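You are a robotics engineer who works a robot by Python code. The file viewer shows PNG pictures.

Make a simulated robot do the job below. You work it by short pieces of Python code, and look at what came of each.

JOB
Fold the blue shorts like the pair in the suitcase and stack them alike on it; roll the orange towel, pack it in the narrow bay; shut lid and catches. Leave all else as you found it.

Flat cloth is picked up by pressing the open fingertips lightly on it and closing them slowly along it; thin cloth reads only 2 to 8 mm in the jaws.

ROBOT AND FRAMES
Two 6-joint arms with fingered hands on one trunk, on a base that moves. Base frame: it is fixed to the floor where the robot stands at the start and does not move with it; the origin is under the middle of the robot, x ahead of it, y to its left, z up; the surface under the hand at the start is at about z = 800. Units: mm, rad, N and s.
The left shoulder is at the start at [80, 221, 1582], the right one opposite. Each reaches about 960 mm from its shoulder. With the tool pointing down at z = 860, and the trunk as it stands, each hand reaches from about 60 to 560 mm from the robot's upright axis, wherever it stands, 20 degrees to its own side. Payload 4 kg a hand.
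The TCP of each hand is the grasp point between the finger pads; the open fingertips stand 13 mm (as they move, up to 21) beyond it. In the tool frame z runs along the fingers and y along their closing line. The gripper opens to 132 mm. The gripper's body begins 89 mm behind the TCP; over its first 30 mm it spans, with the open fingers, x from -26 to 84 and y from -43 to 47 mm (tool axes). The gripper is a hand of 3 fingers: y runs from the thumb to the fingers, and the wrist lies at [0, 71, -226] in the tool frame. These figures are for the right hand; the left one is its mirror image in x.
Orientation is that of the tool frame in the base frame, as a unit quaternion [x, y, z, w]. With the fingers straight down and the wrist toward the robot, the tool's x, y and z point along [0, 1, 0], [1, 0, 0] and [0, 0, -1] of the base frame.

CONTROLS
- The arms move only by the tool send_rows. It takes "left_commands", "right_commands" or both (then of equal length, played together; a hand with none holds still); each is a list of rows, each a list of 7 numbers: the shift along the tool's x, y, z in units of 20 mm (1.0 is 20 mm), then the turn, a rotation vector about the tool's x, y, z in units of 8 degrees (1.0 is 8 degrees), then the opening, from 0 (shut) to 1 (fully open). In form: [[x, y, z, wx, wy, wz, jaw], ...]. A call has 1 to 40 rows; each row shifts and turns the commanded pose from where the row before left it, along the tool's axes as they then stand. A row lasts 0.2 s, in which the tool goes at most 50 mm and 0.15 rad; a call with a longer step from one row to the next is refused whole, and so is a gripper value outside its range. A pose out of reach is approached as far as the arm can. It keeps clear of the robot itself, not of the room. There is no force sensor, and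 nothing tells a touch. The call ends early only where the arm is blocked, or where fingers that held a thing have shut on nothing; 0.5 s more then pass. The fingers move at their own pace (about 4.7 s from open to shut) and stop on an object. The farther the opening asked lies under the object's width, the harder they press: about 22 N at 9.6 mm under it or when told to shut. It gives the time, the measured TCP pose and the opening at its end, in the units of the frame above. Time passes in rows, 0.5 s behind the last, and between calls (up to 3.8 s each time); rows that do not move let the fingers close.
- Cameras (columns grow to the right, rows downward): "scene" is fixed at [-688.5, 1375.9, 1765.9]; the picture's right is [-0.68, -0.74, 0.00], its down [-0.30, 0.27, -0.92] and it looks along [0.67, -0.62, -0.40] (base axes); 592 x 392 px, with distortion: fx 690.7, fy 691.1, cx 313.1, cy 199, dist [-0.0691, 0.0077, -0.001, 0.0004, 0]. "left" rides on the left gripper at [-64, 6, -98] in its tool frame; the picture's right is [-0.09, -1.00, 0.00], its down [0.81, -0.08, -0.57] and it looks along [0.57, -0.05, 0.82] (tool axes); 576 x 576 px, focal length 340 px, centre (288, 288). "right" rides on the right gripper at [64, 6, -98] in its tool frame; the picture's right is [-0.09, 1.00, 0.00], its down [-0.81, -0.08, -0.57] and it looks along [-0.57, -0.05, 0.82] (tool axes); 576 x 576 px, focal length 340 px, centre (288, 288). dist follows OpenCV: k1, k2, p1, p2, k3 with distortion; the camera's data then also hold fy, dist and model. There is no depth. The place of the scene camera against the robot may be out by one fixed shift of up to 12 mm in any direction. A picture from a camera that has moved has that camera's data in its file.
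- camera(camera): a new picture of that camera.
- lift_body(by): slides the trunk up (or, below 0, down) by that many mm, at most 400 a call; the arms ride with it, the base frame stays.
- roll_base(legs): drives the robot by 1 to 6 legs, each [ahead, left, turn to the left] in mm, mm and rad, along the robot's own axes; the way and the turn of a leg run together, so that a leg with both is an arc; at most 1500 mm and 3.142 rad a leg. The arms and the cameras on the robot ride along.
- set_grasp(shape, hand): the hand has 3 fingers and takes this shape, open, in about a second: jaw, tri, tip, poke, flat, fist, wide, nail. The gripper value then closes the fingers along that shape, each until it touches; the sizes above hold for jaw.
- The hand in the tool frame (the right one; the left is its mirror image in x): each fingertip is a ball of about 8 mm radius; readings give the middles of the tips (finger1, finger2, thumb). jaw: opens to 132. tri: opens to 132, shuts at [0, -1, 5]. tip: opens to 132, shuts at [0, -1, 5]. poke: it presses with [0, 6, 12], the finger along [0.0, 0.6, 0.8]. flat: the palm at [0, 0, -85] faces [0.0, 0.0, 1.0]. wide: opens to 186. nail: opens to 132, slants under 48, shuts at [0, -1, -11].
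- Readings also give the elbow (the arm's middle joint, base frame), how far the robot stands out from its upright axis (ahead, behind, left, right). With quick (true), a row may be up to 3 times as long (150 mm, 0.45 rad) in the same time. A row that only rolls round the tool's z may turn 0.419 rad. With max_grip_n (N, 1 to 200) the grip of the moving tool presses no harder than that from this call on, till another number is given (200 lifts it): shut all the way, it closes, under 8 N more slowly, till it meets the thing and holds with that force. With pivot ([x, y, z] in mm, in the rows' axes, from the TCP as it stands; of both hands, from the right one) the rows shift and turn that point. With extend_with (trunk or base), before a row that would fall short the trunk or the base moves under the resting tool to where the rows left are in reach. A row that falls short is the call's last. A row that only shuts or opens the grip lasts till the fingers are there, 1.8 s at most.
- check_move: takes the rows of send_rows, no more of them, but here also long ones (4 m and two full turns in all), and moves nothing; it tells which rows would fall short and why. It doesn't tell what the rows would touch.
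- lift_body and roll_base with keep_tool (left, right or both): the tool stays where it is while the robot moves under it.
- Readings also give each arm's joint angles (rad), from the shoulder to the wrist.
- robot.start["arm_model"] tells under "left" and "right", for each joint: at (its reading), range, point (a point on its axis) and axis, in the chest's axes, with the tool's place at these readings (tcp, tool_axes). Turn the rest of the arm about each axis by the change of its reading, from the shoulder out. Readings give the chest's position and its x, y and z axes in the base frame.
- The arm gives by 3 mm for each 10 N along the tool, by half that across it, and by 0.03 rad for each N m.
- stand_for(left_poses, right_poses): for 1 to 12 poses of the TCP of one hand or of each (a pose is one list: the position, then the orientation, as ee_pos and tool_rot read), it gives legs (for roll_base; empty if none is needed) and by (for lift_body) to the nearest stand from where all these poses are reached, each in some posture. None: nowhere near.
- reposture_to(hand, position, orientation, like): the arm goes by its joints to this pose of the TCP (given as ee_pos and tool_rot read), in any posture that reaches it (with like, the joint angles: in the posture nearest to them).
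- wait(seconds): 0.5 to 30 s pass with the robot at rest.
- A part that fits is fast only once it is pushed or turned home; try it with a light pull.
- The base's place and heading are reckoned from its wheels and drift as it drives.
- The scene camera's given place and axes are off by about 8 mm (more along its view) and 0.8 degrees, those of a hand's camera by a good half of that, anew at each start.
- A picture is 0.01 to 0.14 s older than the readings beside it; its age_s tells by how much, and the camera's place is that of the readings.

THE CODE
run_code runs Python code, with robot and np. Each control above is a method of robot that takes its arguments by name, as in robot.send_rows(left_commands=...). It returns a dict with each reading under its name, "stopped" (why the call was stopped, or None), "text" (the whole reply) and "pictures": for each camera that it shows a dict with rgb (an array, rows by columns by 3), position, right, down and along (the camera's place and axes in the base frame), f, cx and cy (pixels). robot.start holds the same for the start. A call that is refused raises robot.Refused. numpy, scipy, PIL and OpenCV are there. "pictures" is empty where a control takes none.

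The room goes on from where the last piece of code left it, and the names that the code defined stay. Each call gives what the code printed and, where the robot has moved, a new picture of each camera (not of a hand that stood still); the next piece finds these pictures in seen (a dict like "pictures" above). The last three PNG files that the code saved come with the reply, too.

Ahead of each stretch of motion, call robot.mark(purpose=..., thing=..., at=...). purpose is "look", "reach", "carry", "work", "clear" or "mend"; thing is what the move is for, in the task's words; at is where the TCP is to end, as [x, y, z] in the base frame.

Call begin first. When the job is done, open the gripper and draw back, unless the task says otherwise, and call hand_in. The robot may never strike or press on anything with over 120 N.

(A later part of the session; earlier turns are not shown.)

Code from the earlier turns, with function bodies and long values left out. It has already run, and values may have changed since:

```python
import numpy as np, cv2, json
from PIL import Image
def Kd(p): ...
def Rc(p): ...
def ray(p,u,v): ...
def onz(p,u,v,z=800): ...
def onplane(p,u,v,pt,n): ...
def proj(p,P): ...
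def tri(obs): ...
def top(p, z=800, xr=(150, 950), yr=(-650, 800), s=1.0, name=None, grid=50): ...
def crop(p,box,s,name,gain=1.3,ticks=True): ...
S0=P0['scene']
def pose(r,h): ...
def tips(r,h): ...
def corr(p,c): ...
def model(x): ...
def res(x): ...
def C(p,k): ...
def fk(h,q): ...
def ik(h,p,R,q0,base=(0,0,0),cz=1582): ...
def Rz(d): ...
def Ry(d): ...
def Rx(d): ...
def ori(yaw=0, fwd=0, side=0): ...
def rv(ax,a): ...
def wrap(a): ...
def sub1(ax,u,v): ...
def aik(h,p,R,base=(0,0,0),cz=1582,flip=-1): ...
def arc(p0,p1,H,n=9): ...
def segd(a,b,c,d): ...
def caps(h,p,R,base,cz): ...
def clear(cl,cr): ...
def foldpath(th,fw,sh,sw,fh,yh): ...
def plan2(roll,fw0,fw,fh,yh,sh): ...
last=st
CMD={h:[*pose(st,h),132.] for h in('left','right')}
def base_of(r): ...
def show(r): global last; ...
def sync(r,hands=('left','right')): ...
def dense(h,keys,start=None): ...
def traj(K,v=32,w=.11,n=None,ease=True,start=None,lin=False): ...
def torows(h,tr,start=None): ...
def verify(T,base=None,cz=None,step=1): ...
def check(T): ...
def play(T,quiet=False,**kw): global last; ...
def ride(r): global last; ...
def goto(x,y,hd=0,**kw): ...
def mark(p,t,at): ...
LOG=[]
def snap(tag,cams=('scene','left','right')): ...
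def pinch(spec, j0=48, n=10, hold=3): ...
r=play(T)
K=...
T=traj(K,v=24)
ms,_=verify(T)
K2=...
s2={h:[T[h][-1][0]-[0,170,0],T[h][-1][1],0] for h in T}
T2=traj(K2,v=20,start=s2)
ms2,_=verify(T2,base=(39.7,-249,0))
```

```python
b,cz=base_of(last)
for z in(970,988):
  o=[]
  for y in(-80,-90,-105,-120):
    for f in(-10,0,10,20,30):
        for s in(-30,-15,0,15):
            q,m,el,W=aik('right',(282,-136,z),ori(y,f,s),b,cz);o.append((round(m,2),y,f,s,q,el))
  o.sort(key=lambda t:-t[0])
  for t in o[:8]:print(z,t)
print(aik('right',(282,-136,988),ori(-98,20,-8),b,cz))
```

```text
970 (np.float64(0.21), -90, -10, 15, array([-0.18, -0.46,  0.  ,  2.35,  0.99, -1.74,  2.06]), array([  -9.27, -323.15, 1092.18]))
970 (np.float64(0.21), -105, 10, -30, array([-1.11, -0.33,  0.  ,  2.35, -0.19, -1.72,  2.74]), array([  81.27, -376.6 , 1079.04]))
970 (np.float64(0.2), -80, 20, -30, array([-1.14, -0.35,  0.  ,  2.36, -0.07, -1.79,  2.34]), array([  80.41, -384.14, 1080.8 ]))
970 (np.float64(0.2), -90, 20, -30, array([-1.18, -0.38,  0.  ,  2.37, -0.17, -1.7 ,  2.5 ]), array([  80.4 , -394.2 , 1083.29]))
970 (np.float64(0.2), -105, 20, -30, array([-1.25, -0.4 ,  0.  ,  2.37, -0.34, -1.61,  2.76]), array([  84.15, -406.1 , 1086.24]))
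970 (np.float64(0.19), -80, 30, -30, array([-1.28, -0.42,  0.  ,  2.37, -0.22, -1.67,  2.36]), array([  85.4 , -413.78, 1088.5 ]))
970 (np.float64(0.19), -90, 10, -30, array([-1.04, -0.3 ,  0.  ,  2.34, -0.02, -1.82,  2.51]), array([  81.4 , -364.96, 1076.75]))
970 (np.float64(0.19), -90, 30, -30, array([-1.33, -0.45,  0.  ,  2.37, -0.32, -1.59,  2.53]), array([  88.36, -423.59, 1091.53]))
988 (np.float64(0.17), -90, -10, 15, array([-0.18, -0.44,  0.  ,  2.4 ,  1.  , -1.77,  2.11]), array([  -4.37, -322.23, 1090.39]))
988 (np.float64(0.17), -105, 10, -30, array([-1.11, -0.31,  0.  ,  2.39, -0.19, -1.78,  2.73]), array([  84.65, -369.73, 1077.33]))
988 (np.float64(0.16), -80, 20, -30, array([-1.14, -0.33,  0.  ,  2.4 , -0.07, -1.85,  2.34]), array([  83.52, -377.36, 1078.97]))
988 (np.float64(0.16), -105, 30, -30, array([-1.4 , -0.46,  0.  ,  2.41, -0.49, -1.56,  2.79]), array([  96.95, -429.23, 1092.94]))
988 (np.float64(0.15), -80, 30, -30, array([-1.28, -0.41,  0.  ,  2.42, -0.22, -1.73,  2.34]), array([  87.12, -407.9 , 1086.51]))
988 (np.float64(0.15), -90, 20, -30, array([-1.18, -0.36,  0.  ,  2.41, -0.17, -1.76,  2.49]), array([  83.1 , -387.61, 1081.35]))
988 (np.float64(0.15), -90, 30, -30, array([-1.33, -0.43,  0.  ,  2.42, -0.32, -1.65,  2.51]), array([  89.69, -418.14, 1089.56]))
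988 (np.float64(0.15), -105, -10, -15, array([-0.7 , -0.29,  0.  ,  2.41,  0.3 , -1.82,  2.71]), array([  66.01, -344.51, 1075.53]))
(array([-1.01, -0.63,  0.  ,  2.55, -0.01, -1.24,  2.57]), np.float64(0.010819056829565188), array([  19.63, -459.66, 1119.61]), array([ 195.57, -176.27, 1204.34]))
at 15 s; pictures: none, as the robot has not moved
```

```python
K={'left':[((696,-95,858),ori(90,12),0),((697,-127,896),ori(90,22),0)],
   'right':[((279,-32,910),ori(-91,0),0),((282,-136,982),ori(-92,2,-3),0)]}
T=traj(K,v=24);ms,_=verify(T)
K2={'left':[((699,-322,872),ori(90,24,5),0),((700,-338,846),ori(90,24,10),0),((701,-343,826),ori(90,22,14),0)],
   'right':[((285,-388,955),ori(-99,8,0),0),((287,-445,892),ori(-105,12,5),0),((288,-466,828),ori(-108,12,10),0)]}
s2={h:[T[h][-1][0]-[0,170,0],T[h][-1][1],0] for h in T}
T2=traj(K2,v=20,start=s2);ms2,_=verify(T2,base=(39.7,-249,0))
if ms.min()>.04:
    mark('work','blue shorts',(701,-343,826))
    r=play(T);d=snap('A5')
```

```text
rows 12 margin [0.11 0.06] [ 0 11] clear 48 6 dq 0.11
rows 14 margin [0.14 0.03] [13  2] clear 102 0 dq 0.16
t 17.8 stop None base [39.7, -79.2, 0.0] cz 1447.4
  left [ 698.6 -126.9  897.4] err [1.6 0.1 1.4] rot [0.2 0.2 0.2] open 12.0 q [-0.382, 0.412, 0.0, 1.237, 0.574, -1.107, 1.696]
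  right [ 284.4 -138.1  982.8] err [ 2.4 -2.1  0.8] rot [0.2 0.1 0.2] open 9.3 q [-0.604, -0.487, 0.0, 2.505, 0.49, -1.571, 2.307]
at 18 s; pictures: scene, right, left
```

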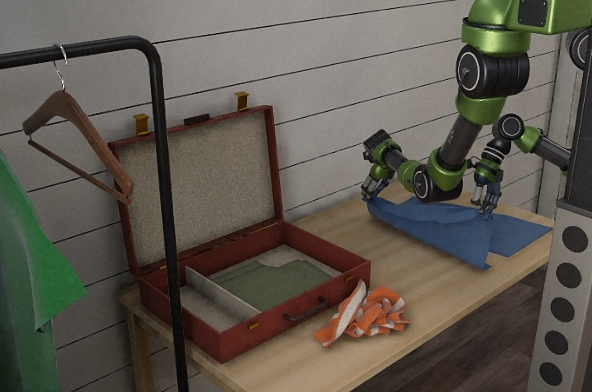

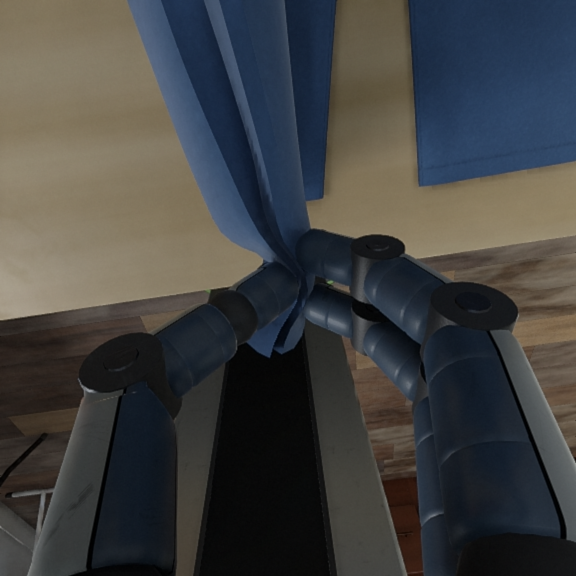

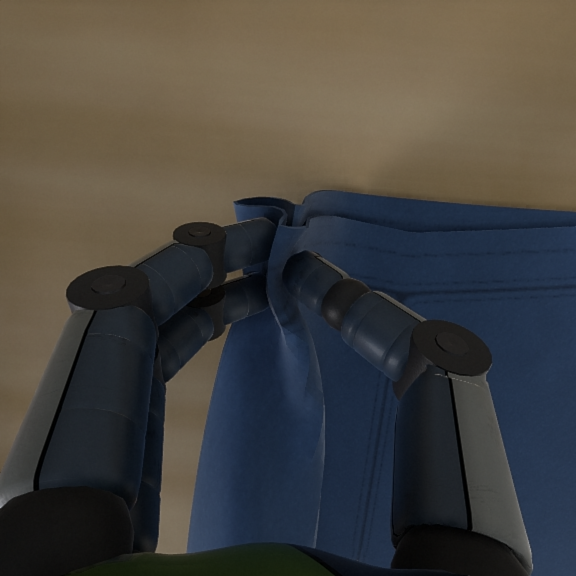

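```python
print(onz(C(d['right'],'right'),419,186,804),onz(C(d['right'],'right'),324,198,804))
r=goto(40,-250);d=snap('A6')
top(C(d['scene'],'scene'),805,xr=(150,850),yr=(-650,150),s=1.3,name='a.png')
```

```text
[ 250.99 -252.33  804.  ] [ 251.9  -172.77  804.  ]
t 20.1 stop None base [40.7, -249.6, 0.002] cz 1447.4
  left [ 698.8 -298.1  897.4] err [ 0.7 -2.   1.4] rot [ 0.3  0.1 -0. ] open 12.0 q [-0.384, 0.412, 0.0, 1.236, 0.574, -1.105, 1.696]
  right [ 284.7 -309.   982.6] err [ 1.6 -3.1  0.6] rot [0.2 0.1 0.1] open 9.3 q [-0.604, -0.487, 0.0, 2.505, 0.489, -1.571, 2.307]
at 20 s; pictures: scene, right, left, a.png
```

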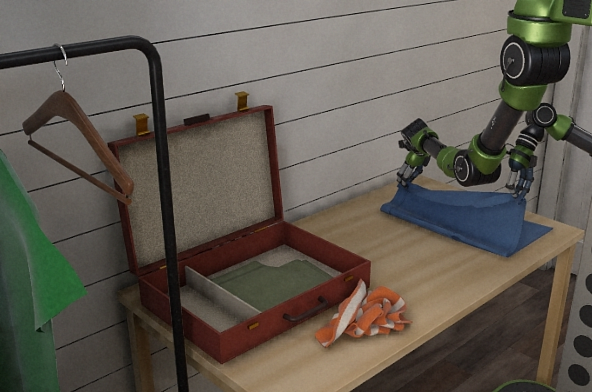

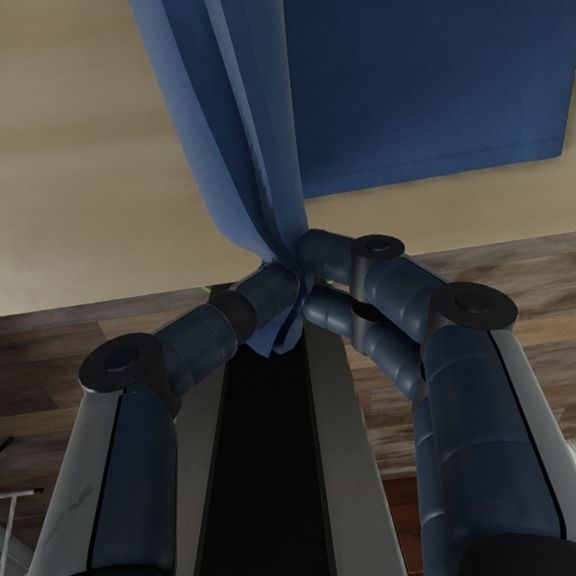

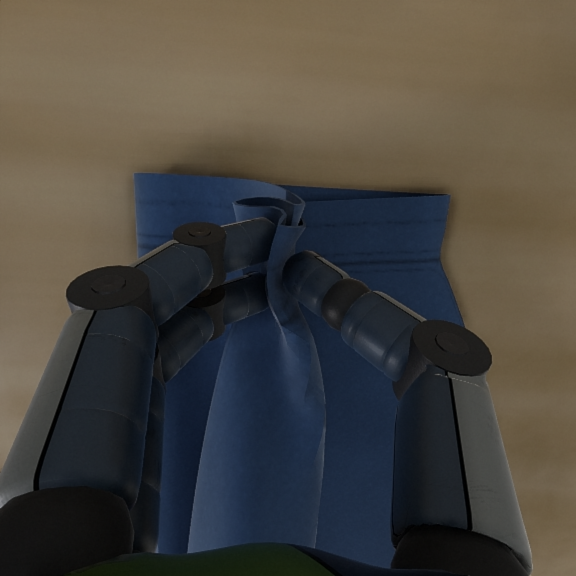

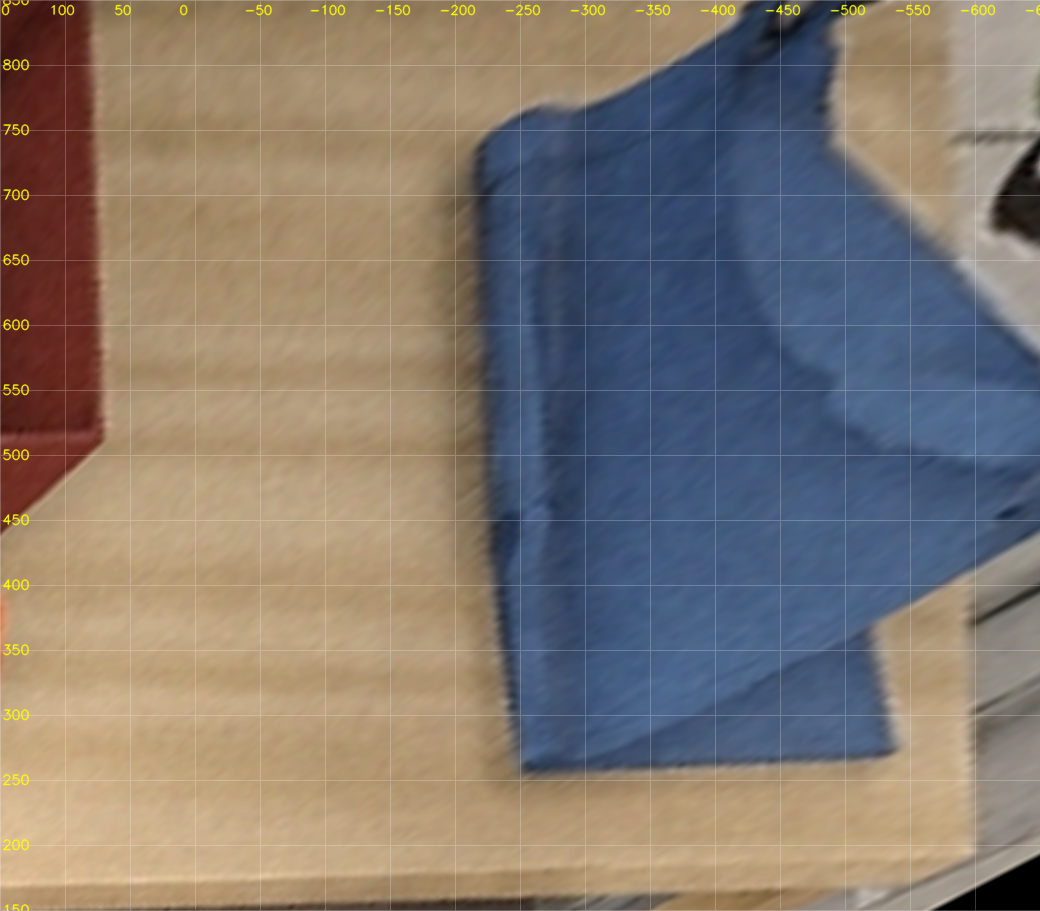

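```python
print('hem outer',onz(C(d['right'],'right'),561,155,808))
print('waist outer',onz(C(d['left'],'left'),450,195,818),'fold',onz(C(d['left'],'left'),135,174,815))
S=C(d['scene'],'scene')
for h in('left','right'):print(tips(last,h),proj(S,tips(last,h)))
crop(d['scene'],(370,130,592,392),5,'a.png',gain=1.6)
for z in(150,250,300): print(z,onz(S,492,391,z),onz(S,520,381,z),onz(S,553,388,z))
print('leg',onz(S,560,262,740),onz(S,573,262,740),onz(S,584,232,800))
```

```text
hem outer [ 261.75 -532.25  808.  ]
waist outer [ 739.29 -388.2   818.  ] fold [ 734.21 -207.25  815.  ]
[[ 711.43 -287.89  898.45]
 [ 689.07 -286.87  890.54]
 [ 699.02 -305.69  896.04]] [[401.5  181.65]
 [406.19 185.78]
 [407.69 182.06]]
[[ 296.04 -318.61  979.54]
 [ 272.33 -318.81  978.86]
 [ 284.73 -302.13  981.67]] [[515.61 193.17]
 [522.55 195.72]
 [515.92 195.06]]
150 [ 349.8 -440.7  150. ] [ 312.45 -566.42  150.  ] [ 206.84 -620.92  150.  ]
250 [ 285.58 -327.2   250.  ] [ 250.53 -445.14  250.  ] [ 151.45 -496.27  250.  ]
300 [ 253.46 -270.44  300.  ] [ 219.57 -384.5   300.  ] [ 123.76 -433.94  300.  ]
leg [ 189.2  -459.24  740.  ] [ 161.31 -490.26  740.  ] [ 190.4  -595.84  800.  ]
at 20 s; pictures: a.png
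```

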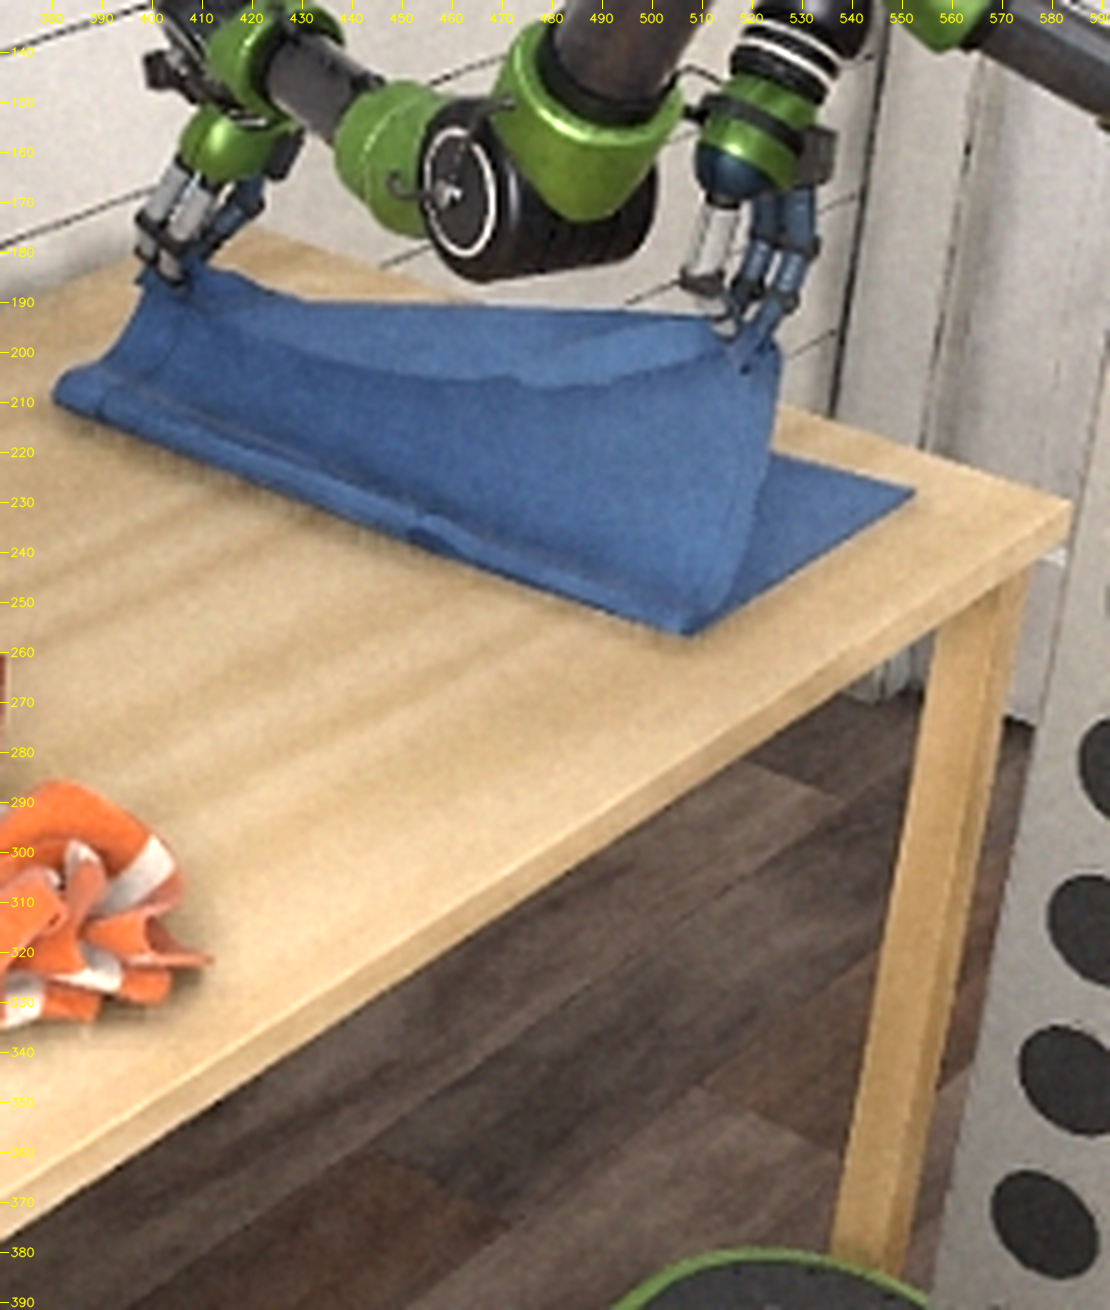

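```python
K2={'left':[((700,-316,872),ori(90,24,5),0),((702,-329,848),ori(90,24,10),0),((703,-335,829),ori(90,20,14),0)],
   'right':[((287,-388,952),ori(-99,8,0),0),((291,-443,892),ori(-102,12,5),0),((293,-465,829),ori(-102,12,12),0)]}
T2=traj(K2,v=20);ms2,_=verify(T2)
mark('work','blue shorts',(703,-335,829))
r=play(T2);d=snap('A7')
top(C(d['scene'],'scene'),812,xr=(150,850),yr=(-650,150),s=1.3,name='a.png')
```

```text
rows 14 margin [0.15 0.04] [13  2] clear 101 0 dq 0.16
t 22.4 stop None base [40.7, -249.6, 0.004] cz 1447.5
  left [ 700.9 -325.2  859.2] err [-2.1  9.8 30.2] rot [-6.  -3.8 -0.4] open 12.0 q [-0.483, 0.489, 0.0, 1.016, 0.417, -0.955, 1.733]
  right [ 290.4 -414.   933. ] err [ -2.6  51.  104. ] rot [-10.2   2.6   2.4] open 9.3 q [0.171, -0.738, 0.0, 2.44, 0.761, -1.546, 1.562]
at 22 s; pictures: scene, right, left, a.png
```

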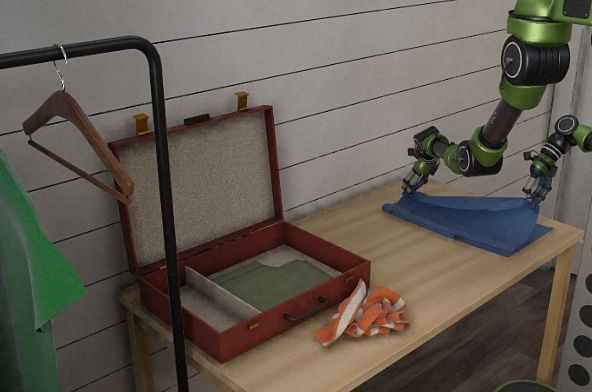

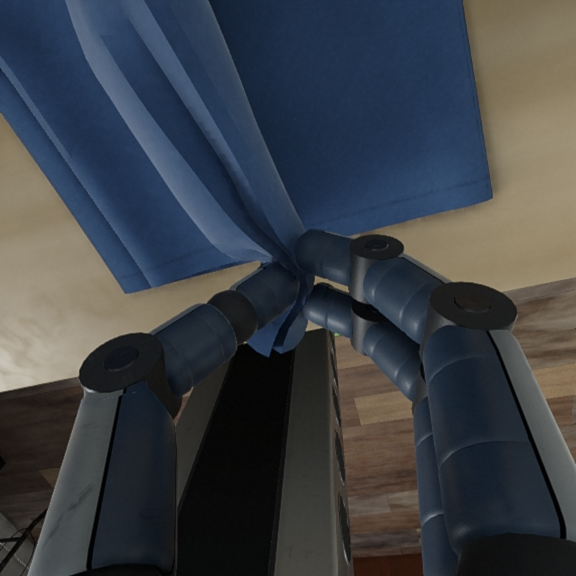

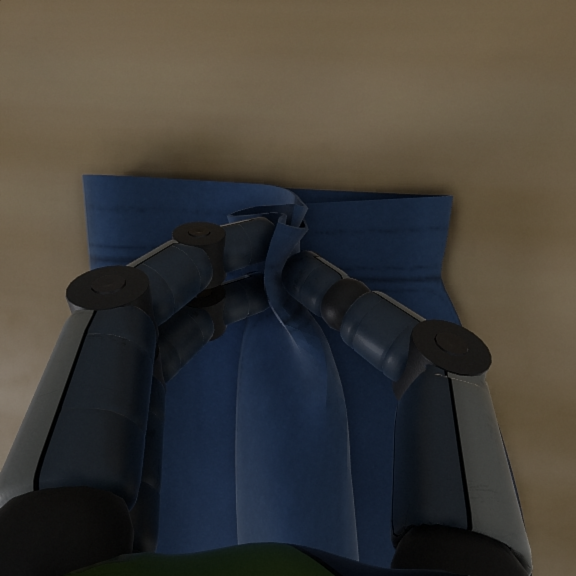

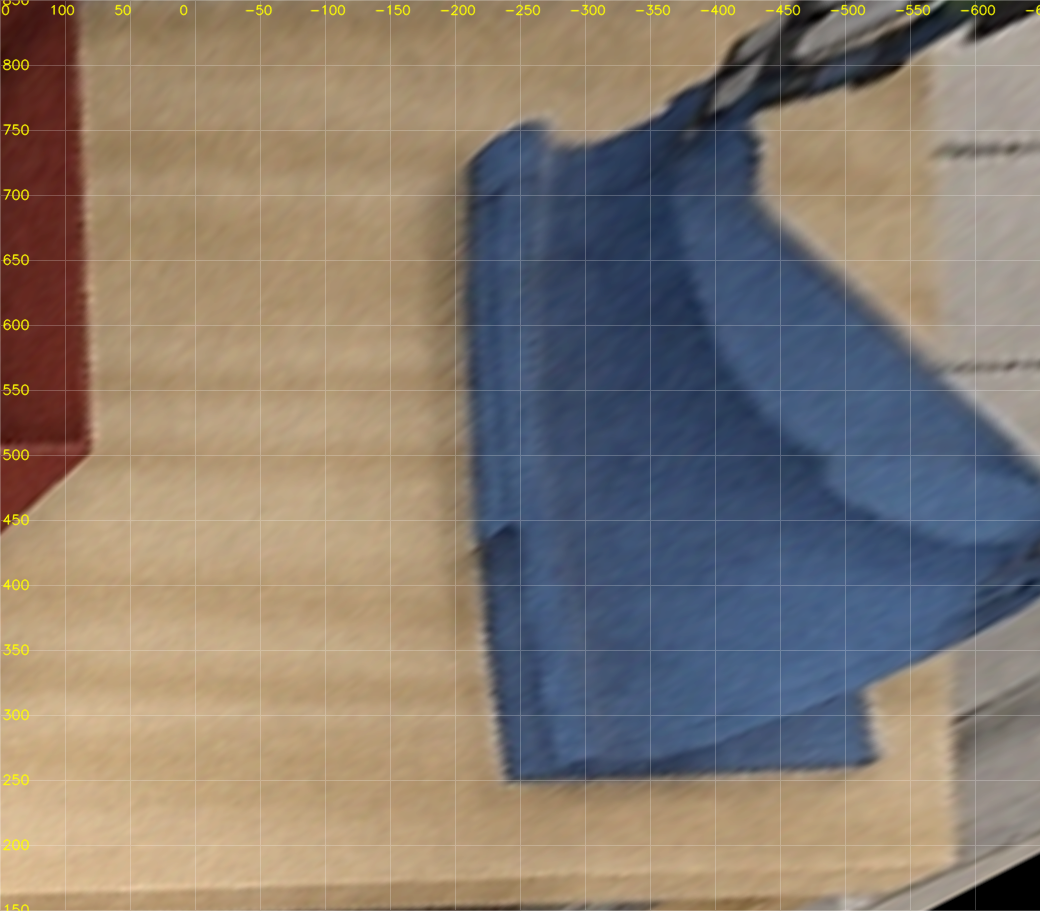

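```python
print(r['text']);print({k:v for k,v in r.items() if k not in('text','pictures')}.keys())
print(d['scene']['position'],d['scene']['along'],S0['along'])
for i,(a,b) in enumerate(zip(T2['left'],T2['right'])):print(i+1,a[0],b[0],aik('right',*b[:2],*base_of(last))[0])
```

```text
time: 22.4
left_ee_pos: [700.9, -325.2, 859.2]
left_tool_rot: [0.012, 0.976, 0.069, 0.206]
left_opening: 12.0
left_shape: jaw
left_fingertips: [[-11.9, 12.1, 4.1], [12.5, 10.2, 3.1], [0.3, -7.6, 1.3]]
left_joint angles: [-0.483, 0.489, 0.0, 1.016, 0.417, -0.955, 1.733]
left_elbow: [308.0, -126.0, 1134.0]
right_ee_pos: [290.4, -414.0, 933.0]
right_tool_rot: [0.993, -0.088, 0.078, -0.026]
right_opening: 9.3
right_shape: jaw
right_fingertips: [[11.5, 9.1, 3.9], [-12.2, 10.0, 3.8], [-0.2, -6.9, 0.6]]
right_joint angles: [0.171, -0.738, 0.0, 2.44, 0.761, -1.546, 1.562]
right_elbow: [-99.0, -432.0, 1145.0]
right hand out of reach, approached as far as the arm can: row 8 (row 8: the arm would meet the robot's body; short by 18.0 mm and 0.035 rad)
left joints allow a turn about the tool's z of: [1.222, -0.873]
right joints allow a turn about the tool's z of: [0.873, -0.698]
trunk travel left (down, up): [-700.0, 140.0]
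robot x, y, heading: [40.7, -249.6, 0.004]
stands out: [690.0, 290.0, 320.0, 300.0]
chest position: [44.3, -250.9, 1447.5]
chest axes: [[1.0, 0.001, -0.0014], [-0.001, 1.0, 0.0008], [0.0014, -0.0008, 1.0]]
dict_keys(['stopped', 'time', 'left_ee_pos', 'left_tool_rot', 'left_opening', 'left_shape', 'left_fingertips', 'left_joint angles', 'left_elbow', 'right_ee_pos', 'right_tool_rot', 'right_opening', 'right_shape', 'right_fingertips', 'right_joint angles', 'right_elbow', 'right hand out of reach, approached as far as the arm can', "left joints allow a turn about the tool's z of", "right joints allow a turn about the tool's z of", 'trunk travel left (down, up)', 'robot x, y, heading', 'stands out', 'chest position', 'chest axes'])
[-688.4 1375.9 1765.9] [ 0.67 -0.62 -0.4 ] [ 0.67 -0.62 -0.4 ]
1 [ 698.27 -298.27  893.77] [ 283.47 -314.87  980.61] [-0.56 -0.51  0.    2.51  0.5  -1.56  2.27]
2 [ 698.6  -302.27  889.51] [ 284.15 -331.22  976.86] [-0.48 -0.56  0.    2.52  0.53 -1.53  2.2 ]
3 [ 699.   -306.71  884.42] [ 284.97 -349.47  970.87] [-0.38 -0.62  0.    2.53  0.56 -1.5   2.09]
4 [ 699.41 -310.85  879.24] [ 285.81 -366.56  963.54] [-0.26 -0.67  0.    2.52  0.6  -1.48  1.98]
5 [ 699.84 -314.66  873.99] [ 286.67 -382.39  955.27] [-0.14 -0.71  0.    2.51  0.65 -1.47  1.86]
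6 [ 700.28 -318.17  868.64] [ 287.57 -397.15  945.82] [ 0.01 -0.73  0.    2.48  0.7  -1.49  1.72]
7 [ 700.77 -321.5   863.14] [ 288.55 -411.49  933.48] [ 0.16 -0.74  0.    2.44  0.76 -1.54  1.58]
8 [ 701.27 -324.58  857.56] [ 289.53 -424.77  919.03] [ 0.31 -0.74  0.    2.39  0.8  -1.59  1.44]
9 [ 701.72 -327.3   852.  ] [ 290.44 -436.22  903.48] [ 0.44 -0.73  0.    2.34  0.83 -1.64  1.32]
10 [ 702.09 -329.57  846.55] [ 291.18 -445.17  887.78] [ 0.55 -0.71  0.    2.28  0.85 -1.68  1.23]
11 [ 702.41 -331.54  841.18] [ 291.83 -452.73  871.23] [ 0.64 -0.68  0.    2.21  0.86 -1.74  1.15]
12 [ 702.7  -333.26  835.85] [ 292.4  -459.12  853.51] [ 0.71 -0.64  0.    2.13  0.87 -1.78  1.09]
13 [ 702.9  -334.47  831.36] [ 292.81 -463.33  837.65] [ 0.76 -0.61  0.    2.06  0.88 -1.81  1.04]
14 [ 703. -335.  829.] [ 293. -465.  829.] [ 0.78 -0.59  0.    2.02  0.88 -1.82  1.01]
at 22 s; pictures: none, as the robot has not moved
```

```python
def shortfall(r): return [ (k,v) for k,v in r.items() if 'out of reach' in k or 'short' in k or 'blocked' in k]
def check(T,pr=True):
    r=robot.check_move(**{h+'_commands':torows(h,t)[:40] for h,t in T.items()})
    ls=[l for l in r['text'].split('\n') if 'fingertips' not in l]
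    ok='every row is in reach' in r['text']
    if pr and not ok: print('CHECK:',' | '.join(ls)[:420])
    return ok
def play(T,quiet=False,force=False,**kw):
    global last
    N=len(next(iter(T.values())))
    for i in range(0,N,40):
        Ti={h:t[i:i+40] for h,t in T.items()}
        if not force and not check(Ti): raise RuntimeError('not played')
        r=robot.send_rows(**{h+'_commands':torows(h,t) for h,t in Ti.items()},**kw)
        for h,t in Ti.items(): CMD[h]=list(t[-1])
        last=r
        if r['stopped'] or shortfall(r):
            print('STOP',r['stopped'],shortfall(r));show(r);sync(r,T.keys());raise RuntimeError('stopped')
    if not quiet: show(r)
    return r
sync(last)
for y,f,s in[(-90,0,0),(-85,-5,0),(-85,-5,8),(-95,-8,8),(-80,0,0),(-90,0,8)]:
    K2={'left':[((702,-331,845),ori(90,23,11),0),((703,-335,829),ori(90,20,14),0)],
       'right':[((291,-445,888),ori((y-100)/2,f,s/2),0),((293,-465,829),ori(y,f,s),0)]}
    T2=traj(K2,v=20);print(y,f,s,check(T2),aik('right',*T2['right'][-1][:2],*base_of(last))[:3])
```

```text
CHECK: right hand would fall short: row 1, 2, 3, 4, 5, 6, 7, 8 (row 1: the arm would meet the robot's body; short by 8.0 mm and 0.035 rad; the last pose is in reach with the trunk moved by -650.0 mm; with extend_with the robot looks for a place from which the rows are in reach)
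-90 0 0 False (array([ 0.37, -0.53,  0.  ,  2.07,  0.66, -1.78,  1.26]), np.float64(0.2258299684373657), array([ -24.87, -412.8 , 1102.74]))
CHECK: right hand would fall short: row 1, 2, 3, 4, 5, 6, 7, 8 (row 1: the arm would meet the robot's body; short by 8.0 mm and 0.035 rad; the last pose is in reach with the trunk moved by 100.0 mm; with extend_with the robot looks for a place from which the rows are in reach)
-85 -5 0 False (array([ 0.33, -0.46,  0.  ,  2.03,  0.64, -1.89,  1.3 ]), np.float64(0.11570356129104442), array([  -5.37, -426.91, 1093.17]))
CHECK: right hand would fall short: row 1, 2, 3, 4, 5, 6, 7, 8 (row 1: the arm would meet the robot's body; short by 8.0 mm and 0.035 rad; the last pose is in reach with the trunk moved by 50.0 mm; with extend_with the robot looks for a place from which the rows are in reach)
-85 -5 8 False (array([ 0.46, -0.43,  0.  ,  1.97,  0.74, -2.  ,  1.21]), np.float64(0.006473570735471057), array([  12.62, -416.09, 1088.71]))
CHECK: right hand would fall short: row 1, 2, 3, 4, 5, 6, 7, 8 (row 1: the arm would meet the robot's body; short by 8.0 mm and 0.052 rad; the last pose is in reach with the trunk moved by 50.0 mm; with extend_with the robot looks for a place from which the rows are in reach)
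-95 -8 8 False (array([ 0.46, -0.43,  0.  ,  1.97,  0.76, -1.93,  1.38]), np.float64(0.07517855984650357), array([  12.28, -415.78, 1088.86]))
CHECK: right hand would fall short: row 1, 2, 3, 4, 5, 6, 7, 8 (row 1: the arm would meet the robot's body; short by 8.0 mm and 0.035 rad; the last pose is in reach with the trunk moved by -650.0 mm; with extend_with the robot looks for a place from which the rows are in reach)
-80 0 0 False (array([ 0.35, -0.5 ,  0.  ,  2.05,  0.63, -1.88,  1.15]), np.float64(0.12695605091264084), array([ -16.47, -420.41, 1098.16]))
CHECK: right hand would fall short: row 1, 2, 3, 4, 5, 6, 7, 8 (row 1: the arm would meet the robot's body; short by 8.0 mm and 0.035 rad; the last pose is in reach with the trunk moved by 100.0 mm; with extend_with the robot looks for a place from which the rows are in reach)
-90 0 8 False (array([ 0.52, -0.49,  0.  ,  2.01,  0.76, -1.91,  1.17]), np.float64(0.09593618027749673), array([  -2.84, -399.05, 1096.73]))
at 22 s; pictures: scene
```

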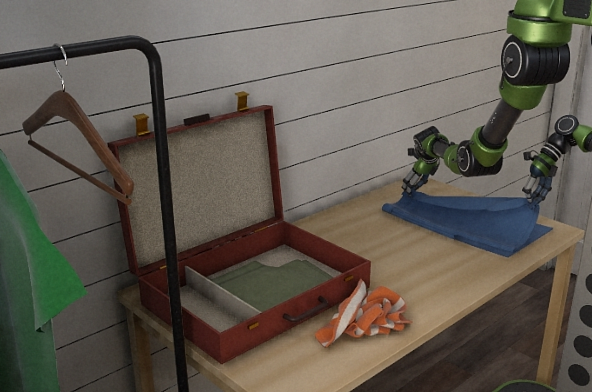

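```python
for y,f,s in[(-90,0,-5),(-90,0,-10),(-90,0,-15),(-90,0,-20)]:
    K2={'left':[((701,-327,856),ori(90,24,9),0),((702,-331,845),ori(90,23,11),0),((703,-335,829),ori(90,20,14),0)],
       'right':[((290,-421,925),ori(-98,6,-7),0),((291,-445,888),ori((y-97)/2,f+2,min(s,-9)),0),((293,-465,829),ori(y,f,s),0)]}
    T2=traj(K2,v=20,ease=False);print(y,f,s,check(T2),[aik('right',*t[:2],*base_of(last))[2] for t in T2['right'][::3]])
```

```text
CHECK: right hand would fall short: row 7 (row 7: the arm would meet the robot's body; short by 19.0 mm and 0.035 rad; the last pose is in reach with the trunk moved by 100.0 mm; with extend_with the robot looks for a place from which the rows are in reach)
-90 0 -5 False [array([ -92.24, -461.95, 1134.77]), array([ -63.74, -455.25, 1117.33]), array([ -36.28, -426.72, 1105.77])]
-90 0 -10 True [array([ -92.24, -461.95, 1134.77]), array([ -64.36, -460.88, 1117.49]), array([ -44.42, -444.16, 1107.89])]
-90 0 -15 True [array([ -92.24, -461.95, 1134.77]), array([ -63.48, -484.9 , 1117.27]), array([ -48.22, -463.9 , 1108.87])]
-90 0 -20 True [array([ -93.04, -458.56, 1135.41]), array([ -62.71, -504.59, 1118.37]), array([ -51.82, -489.4 , 1111.26])]
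at 22 s; pictures: scene
```

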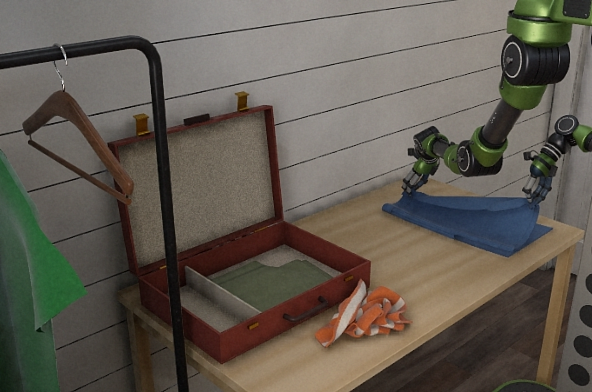

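```python
K2={'left':[((701,-327,856),ori(90,24,9),0),((702,-331,845),ori(90,23,11),0),((703,-335,829),ori(90,20,14),0)],
   'right':[((290,-421,925),ori(-98,6,-7),0),((291,-445,888),ori(-94,2,-11),0),((293,-466,829),ori(-90,0,-12),0)]}
T2=traj(K2,v=20);r=play(T2);d=snap('A8')
crop(d['scene'],(370,150,592,290),7,'a.png',gain=1.6)
```

```text
t 24.8 stop None base [40.7, -249.6, 0.004] cz 1447.5
  left [ 703.4 -335.3  829.2] err [ 0.4 -0.3  0.2] rot [ 0.2 -0.  -0.3] open 11.7 q [-0.522, 0.648, 0.0, 0.682, 0.344, -0.876, 1.761]
  right [ 294.1 -465.9  830.4] err [1.1 0.1 1.4] rot [ 0.1 -0.4 -0.2] open 9.3 q [0.103, -0.574, 0.0, 2.122, 0.489, -1.59, 1.47]
at 25 s; pictures: scene, right, left, a.png
```

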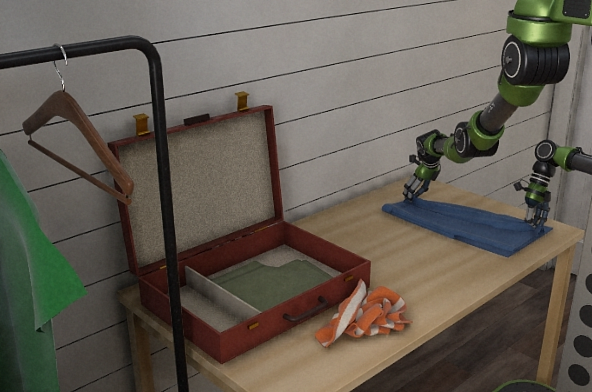

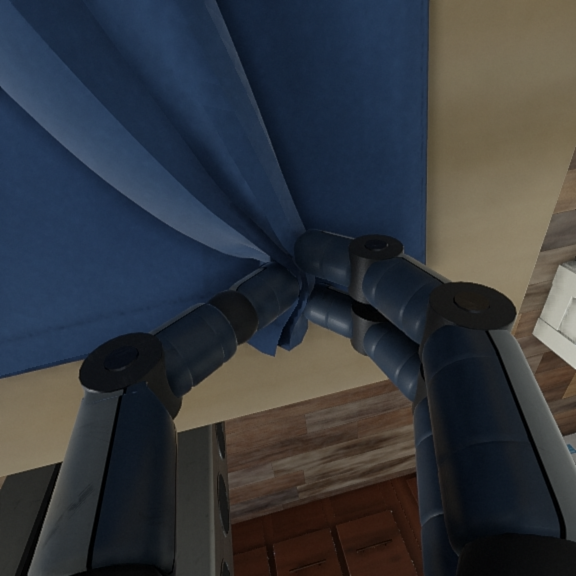

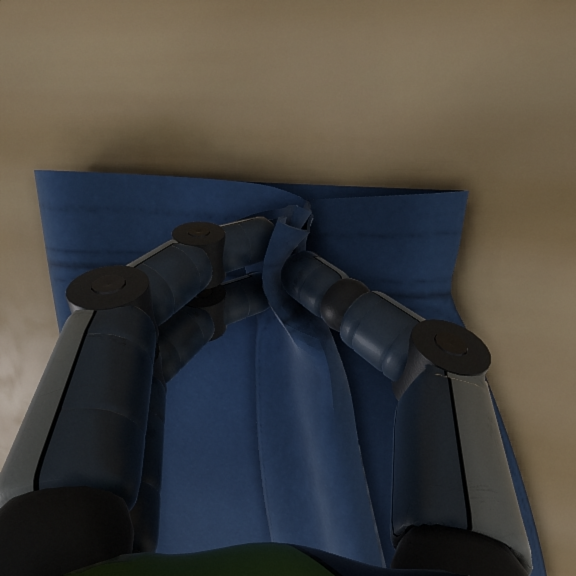

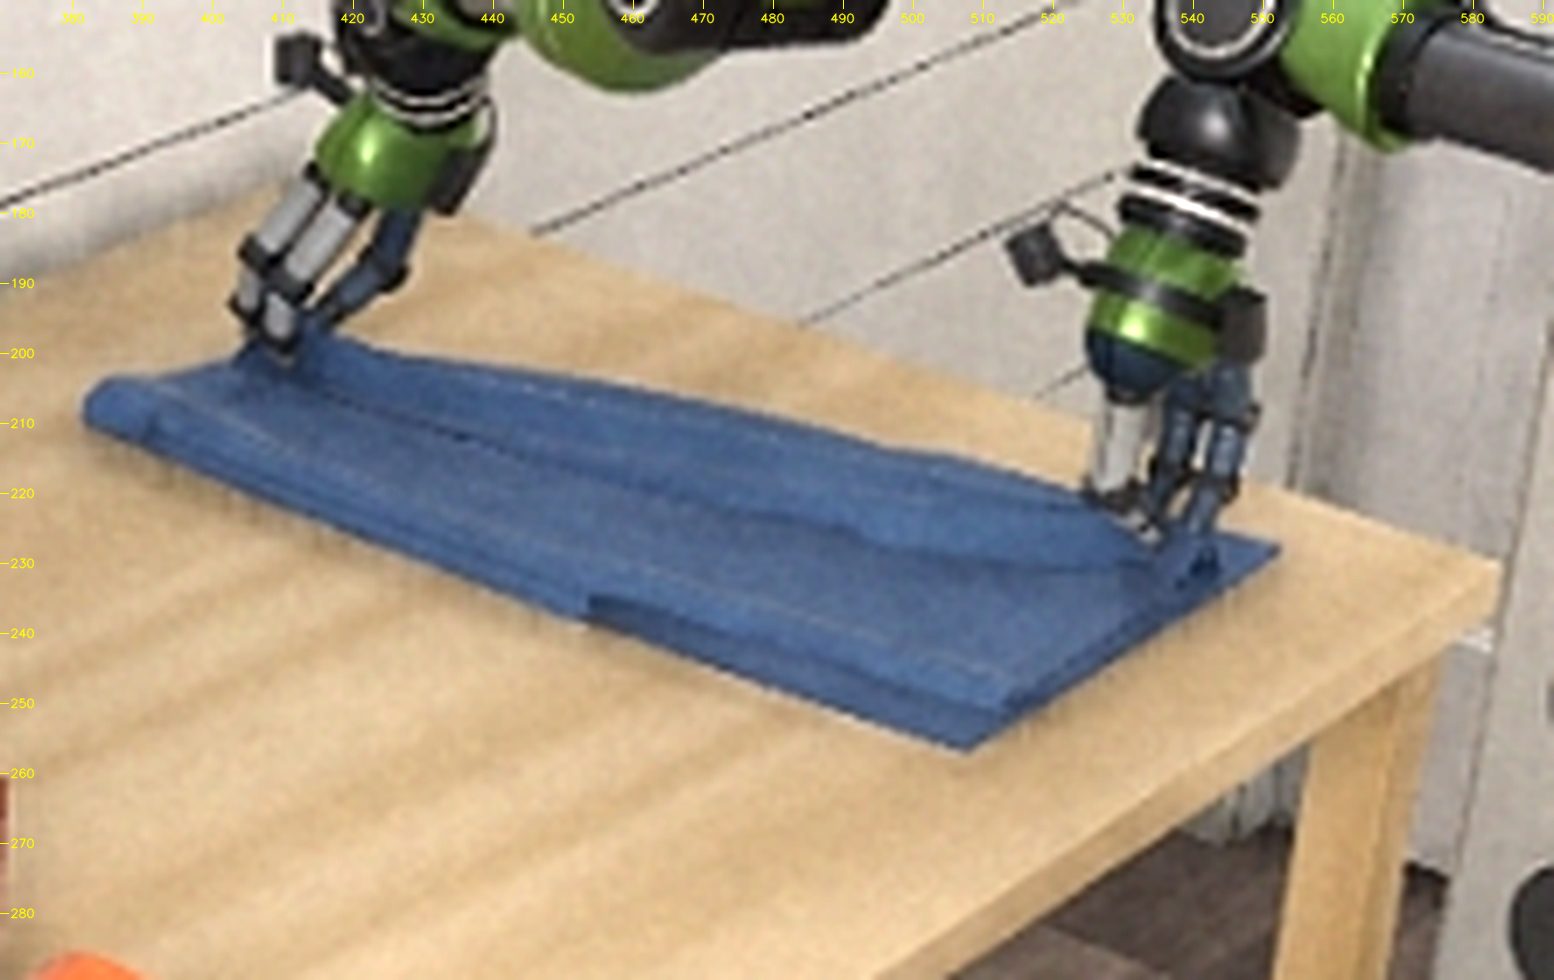

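```python
A7=LOG[-2]
crop(A7['right'],(0,20,320,340),4,'a.png',gain=1.9)
Rr=C(A7['right'],'right');print(onz(Rr,123,292,806),onz(Rr,150,286,816))
a=top(C(d['scene'],'scene'),806,xr=(200,800),yr=(-600,-150),s=1.6);b=top(C(d['right'],'right'),810,xr=(200,500),yr=(-600,-300),s=3.2)
Image.fromarray(np.hstack([a,b])).save('b.png')
```

```text
[ 256.14 -256.34  806.  ] [ 259.57 -287.41  816.  ]
at 25 s; pictures: a.png, b.png
```

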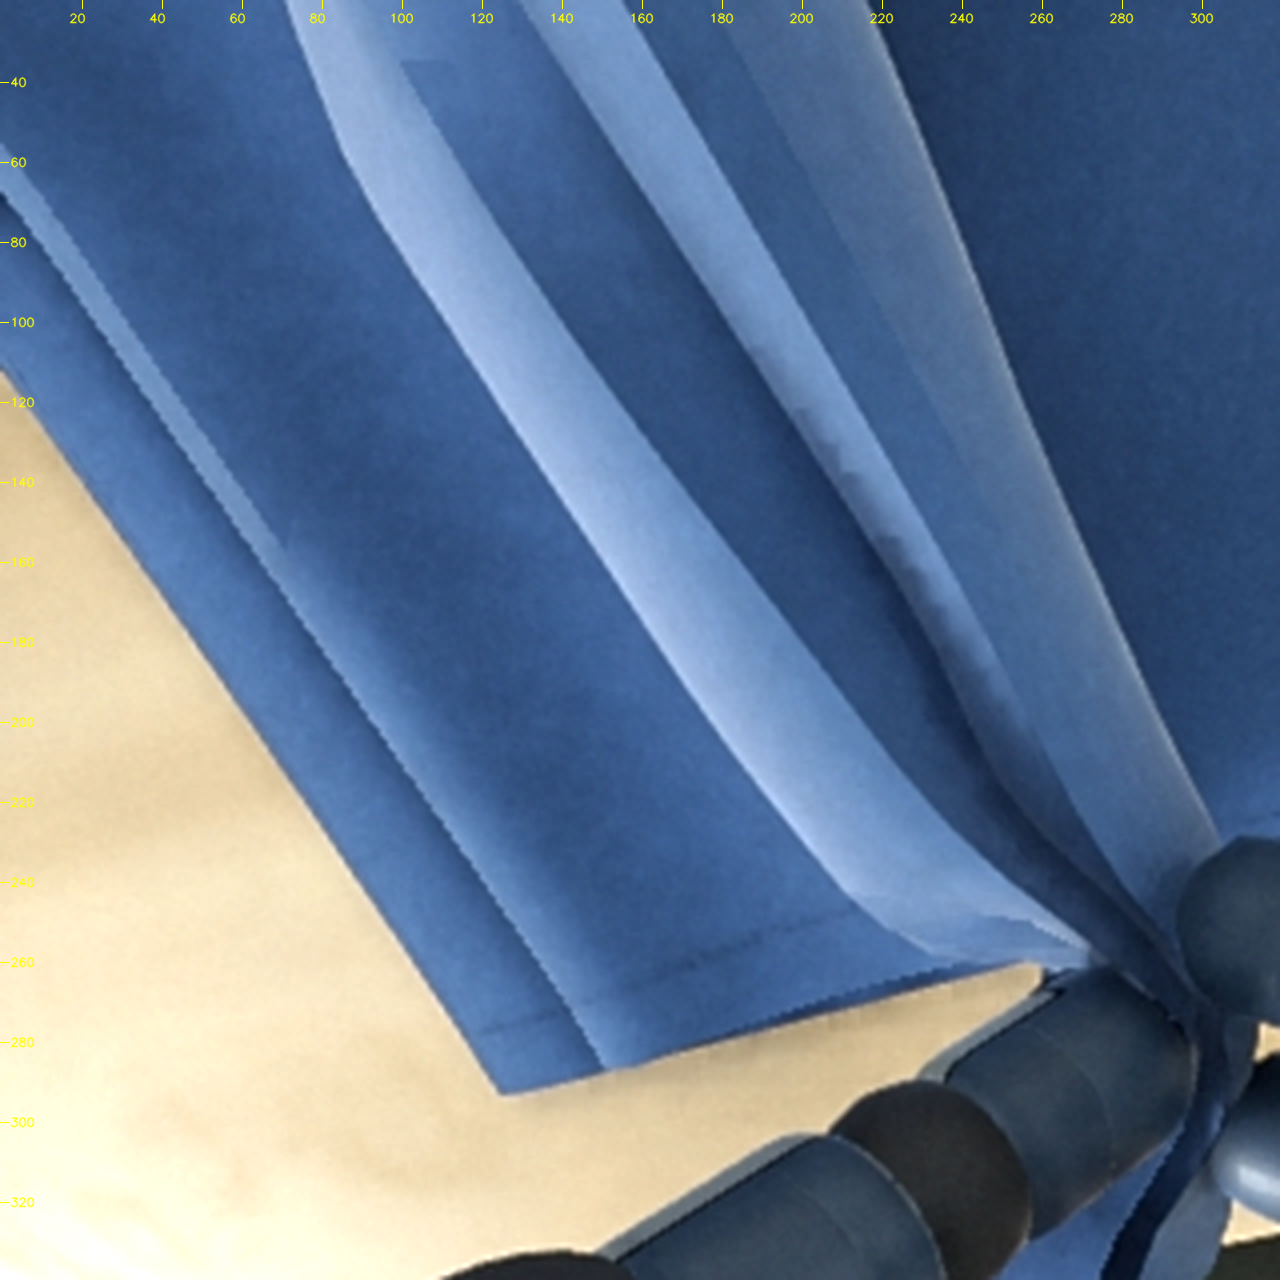

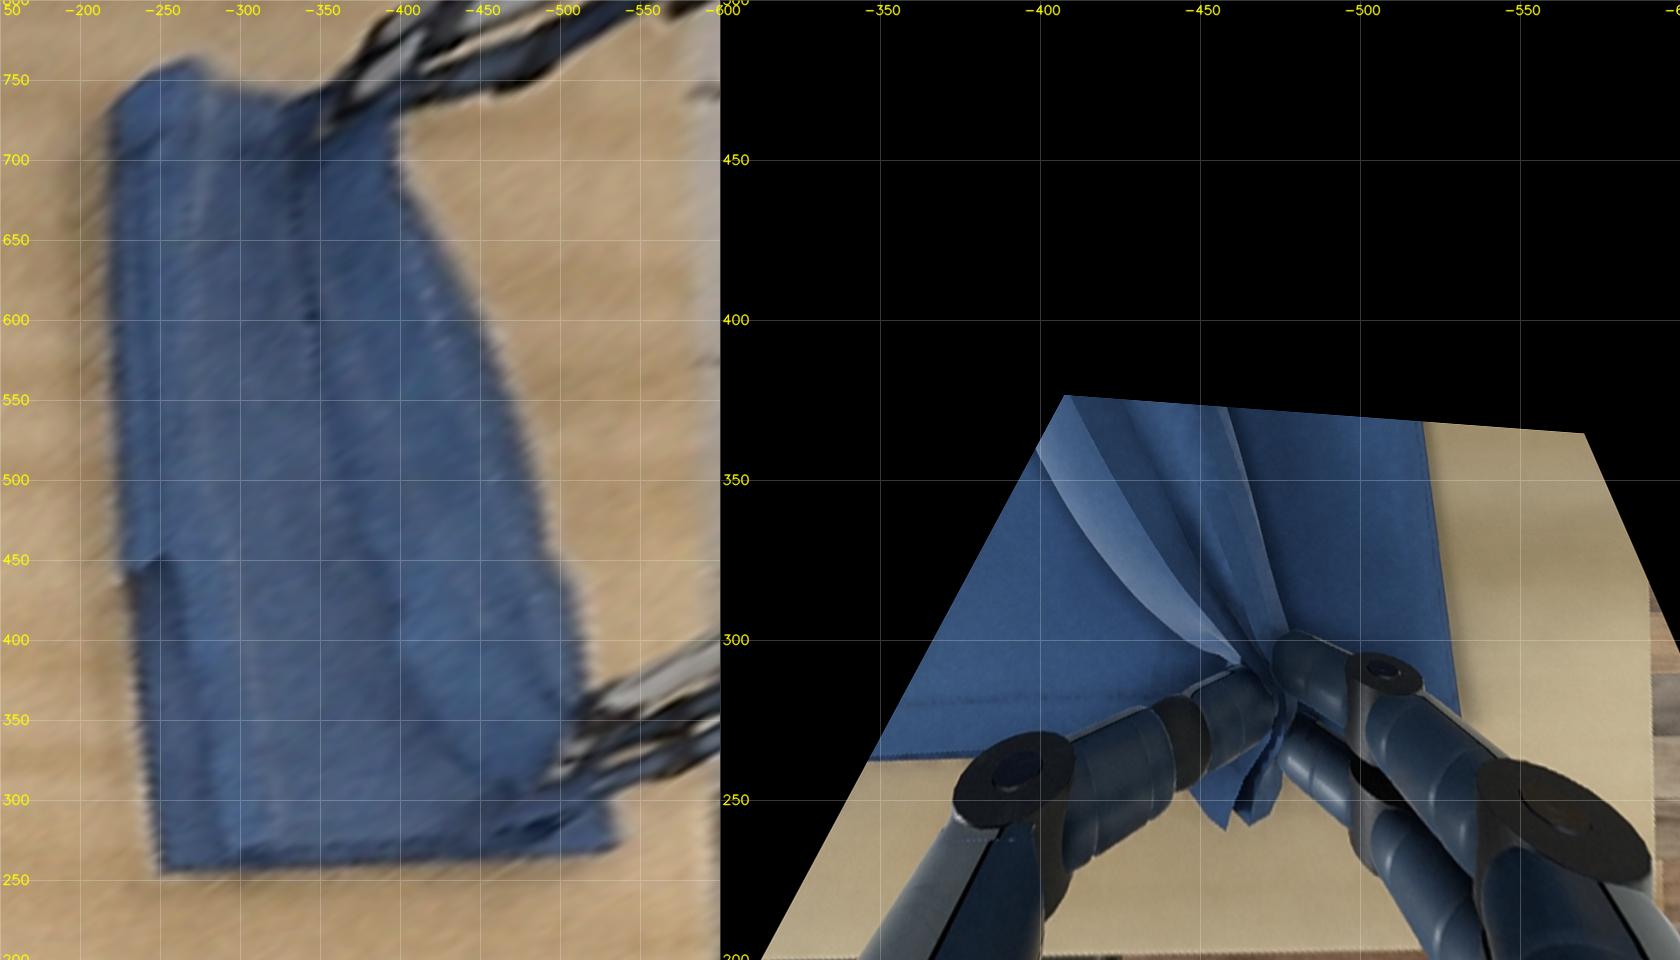

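```python
b,cz=base_of(last)
o=[]
for y in(-80,-90,-100):
    for f in(-10,0,10,20):
        for s in(-30,-20,-10,0):
            q,m,el,W=aik('right',(287,-255,1022),ori(y,f,s),b,cz);o.append((round(m,2),y,f,s,q,el))
o.sort(key=lambda t:-t[0])
for t in o[:6]:print(t)
_,y,f,s,_,_=o[0]
K={'left':[((702,-318,852),ori(90,22,10),0),((701,-285,888),ori(90,22,5),0),((699,-248,920),ori(90,22,0),0)],
   'right':[((291,-420,885),ori(-90,0,-14),0),((289,-340,962),ori((y-90)/2,f/2,(s-14)/2),0),((287,-255,1022),ori(y,f,s),0)]}
T=traj(K,v=28);ms,_=verify(T);print(check(T))
```

```text
(np.float64(0.16), -100, 20, -30, array([-1.28, -0.19,  0.  ,  2.37, -0.31, -1.85,  2.66]), array([ 112.18, -500.12, 1070.47]))
(np.float64(0.13), -90, -10, 0, array([-0.61, -0.23,  0.  ,  2.43,  0.67, -1.81,  2.54]), array([  82.17, -496.81, 1072.06]))
(np.float64(0.13), -90, 10, -20, array([-1.05, -0.19,  0.  ,  2.44,  0.06, -1.87,  2.57]), array([ 104.91, -498.46, 1070.56]))
(np.float64(0.13), -100, -10, -10, array([-0.76, -0.16,  0.  ,  2.41,  0.4 , -1.87,  2.77]), array([ 104.7 , -485.34, 1069.78]))
(np.float64(0.12), -80, -10, 0, array([-0.58, -0.2 ,  0.  ,  2.4 ,  0.77, -1.89,  2.42]), array([  89.87, -490.35, 1070.93]))
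(np.float64(0.12), -100, 10, -20, array([-1.09, -0.21,  0.  ,  2.44, -0.06, -1.81,  2.71]), array([ 102.77, -505.72, 1071.3 ]))
rows 12 margin [0.19 0.12] [0 7] clear 19 11 dq 0.17
True
at 25 s; pictures: scene
```

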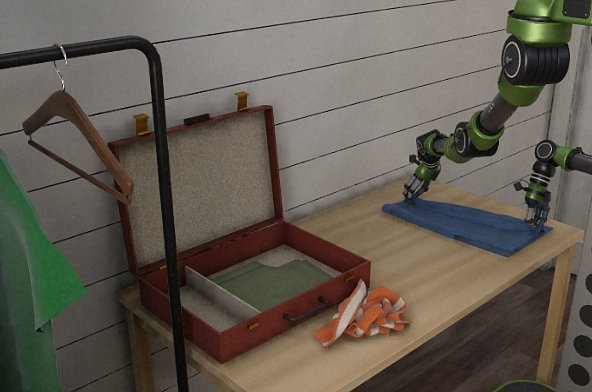

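```python
K['right']=[((291,-420,885),ori(-90,-1,-12),0),((289,-340,962),ori(-90,-3,-9),0),((287,-255,1022),ori(-90,-4,-6),0)]
T=traj(K,v=28);ms,_=verify(T)
mark('mend','blue shorts',(287,-255,1022))
r=play(T);d=snap('A9')
crop(d['scene'],(370,150,592,290),7,'a.png',gain=1.6)
top(C(d['scene'],'scene'),806,xr=(200,800),yr=(-600,-150),s=1.6,name='b.png')
```

```text
rows 12 margin [0.19 0.1 ] [0 9] clear 57 11 dq 0.12
t 28.1 stop None base [40.7, -249.6, 0.004] cz 1447.4
  left [ 700.1 -247.7  919.5] err [ 1.1  0.3 -0.5] rot [ 0.1 -0.1 -0.1] open 11.4 q [-0.295, 0.365, 0.0, 1.372, 0.6, -1.227, 1.662]
  right [ 286.9 -254.3 1021.6] err [-0.1  0.7 -0.4] rot [ 0.   0.  -0.1] open 9.3 q [-0.761, -0.227, 0.0, 2.459, 0.468, -1.805, 2.574]
at 28 s; pictures: scene, right, left, a.png, b.png
```

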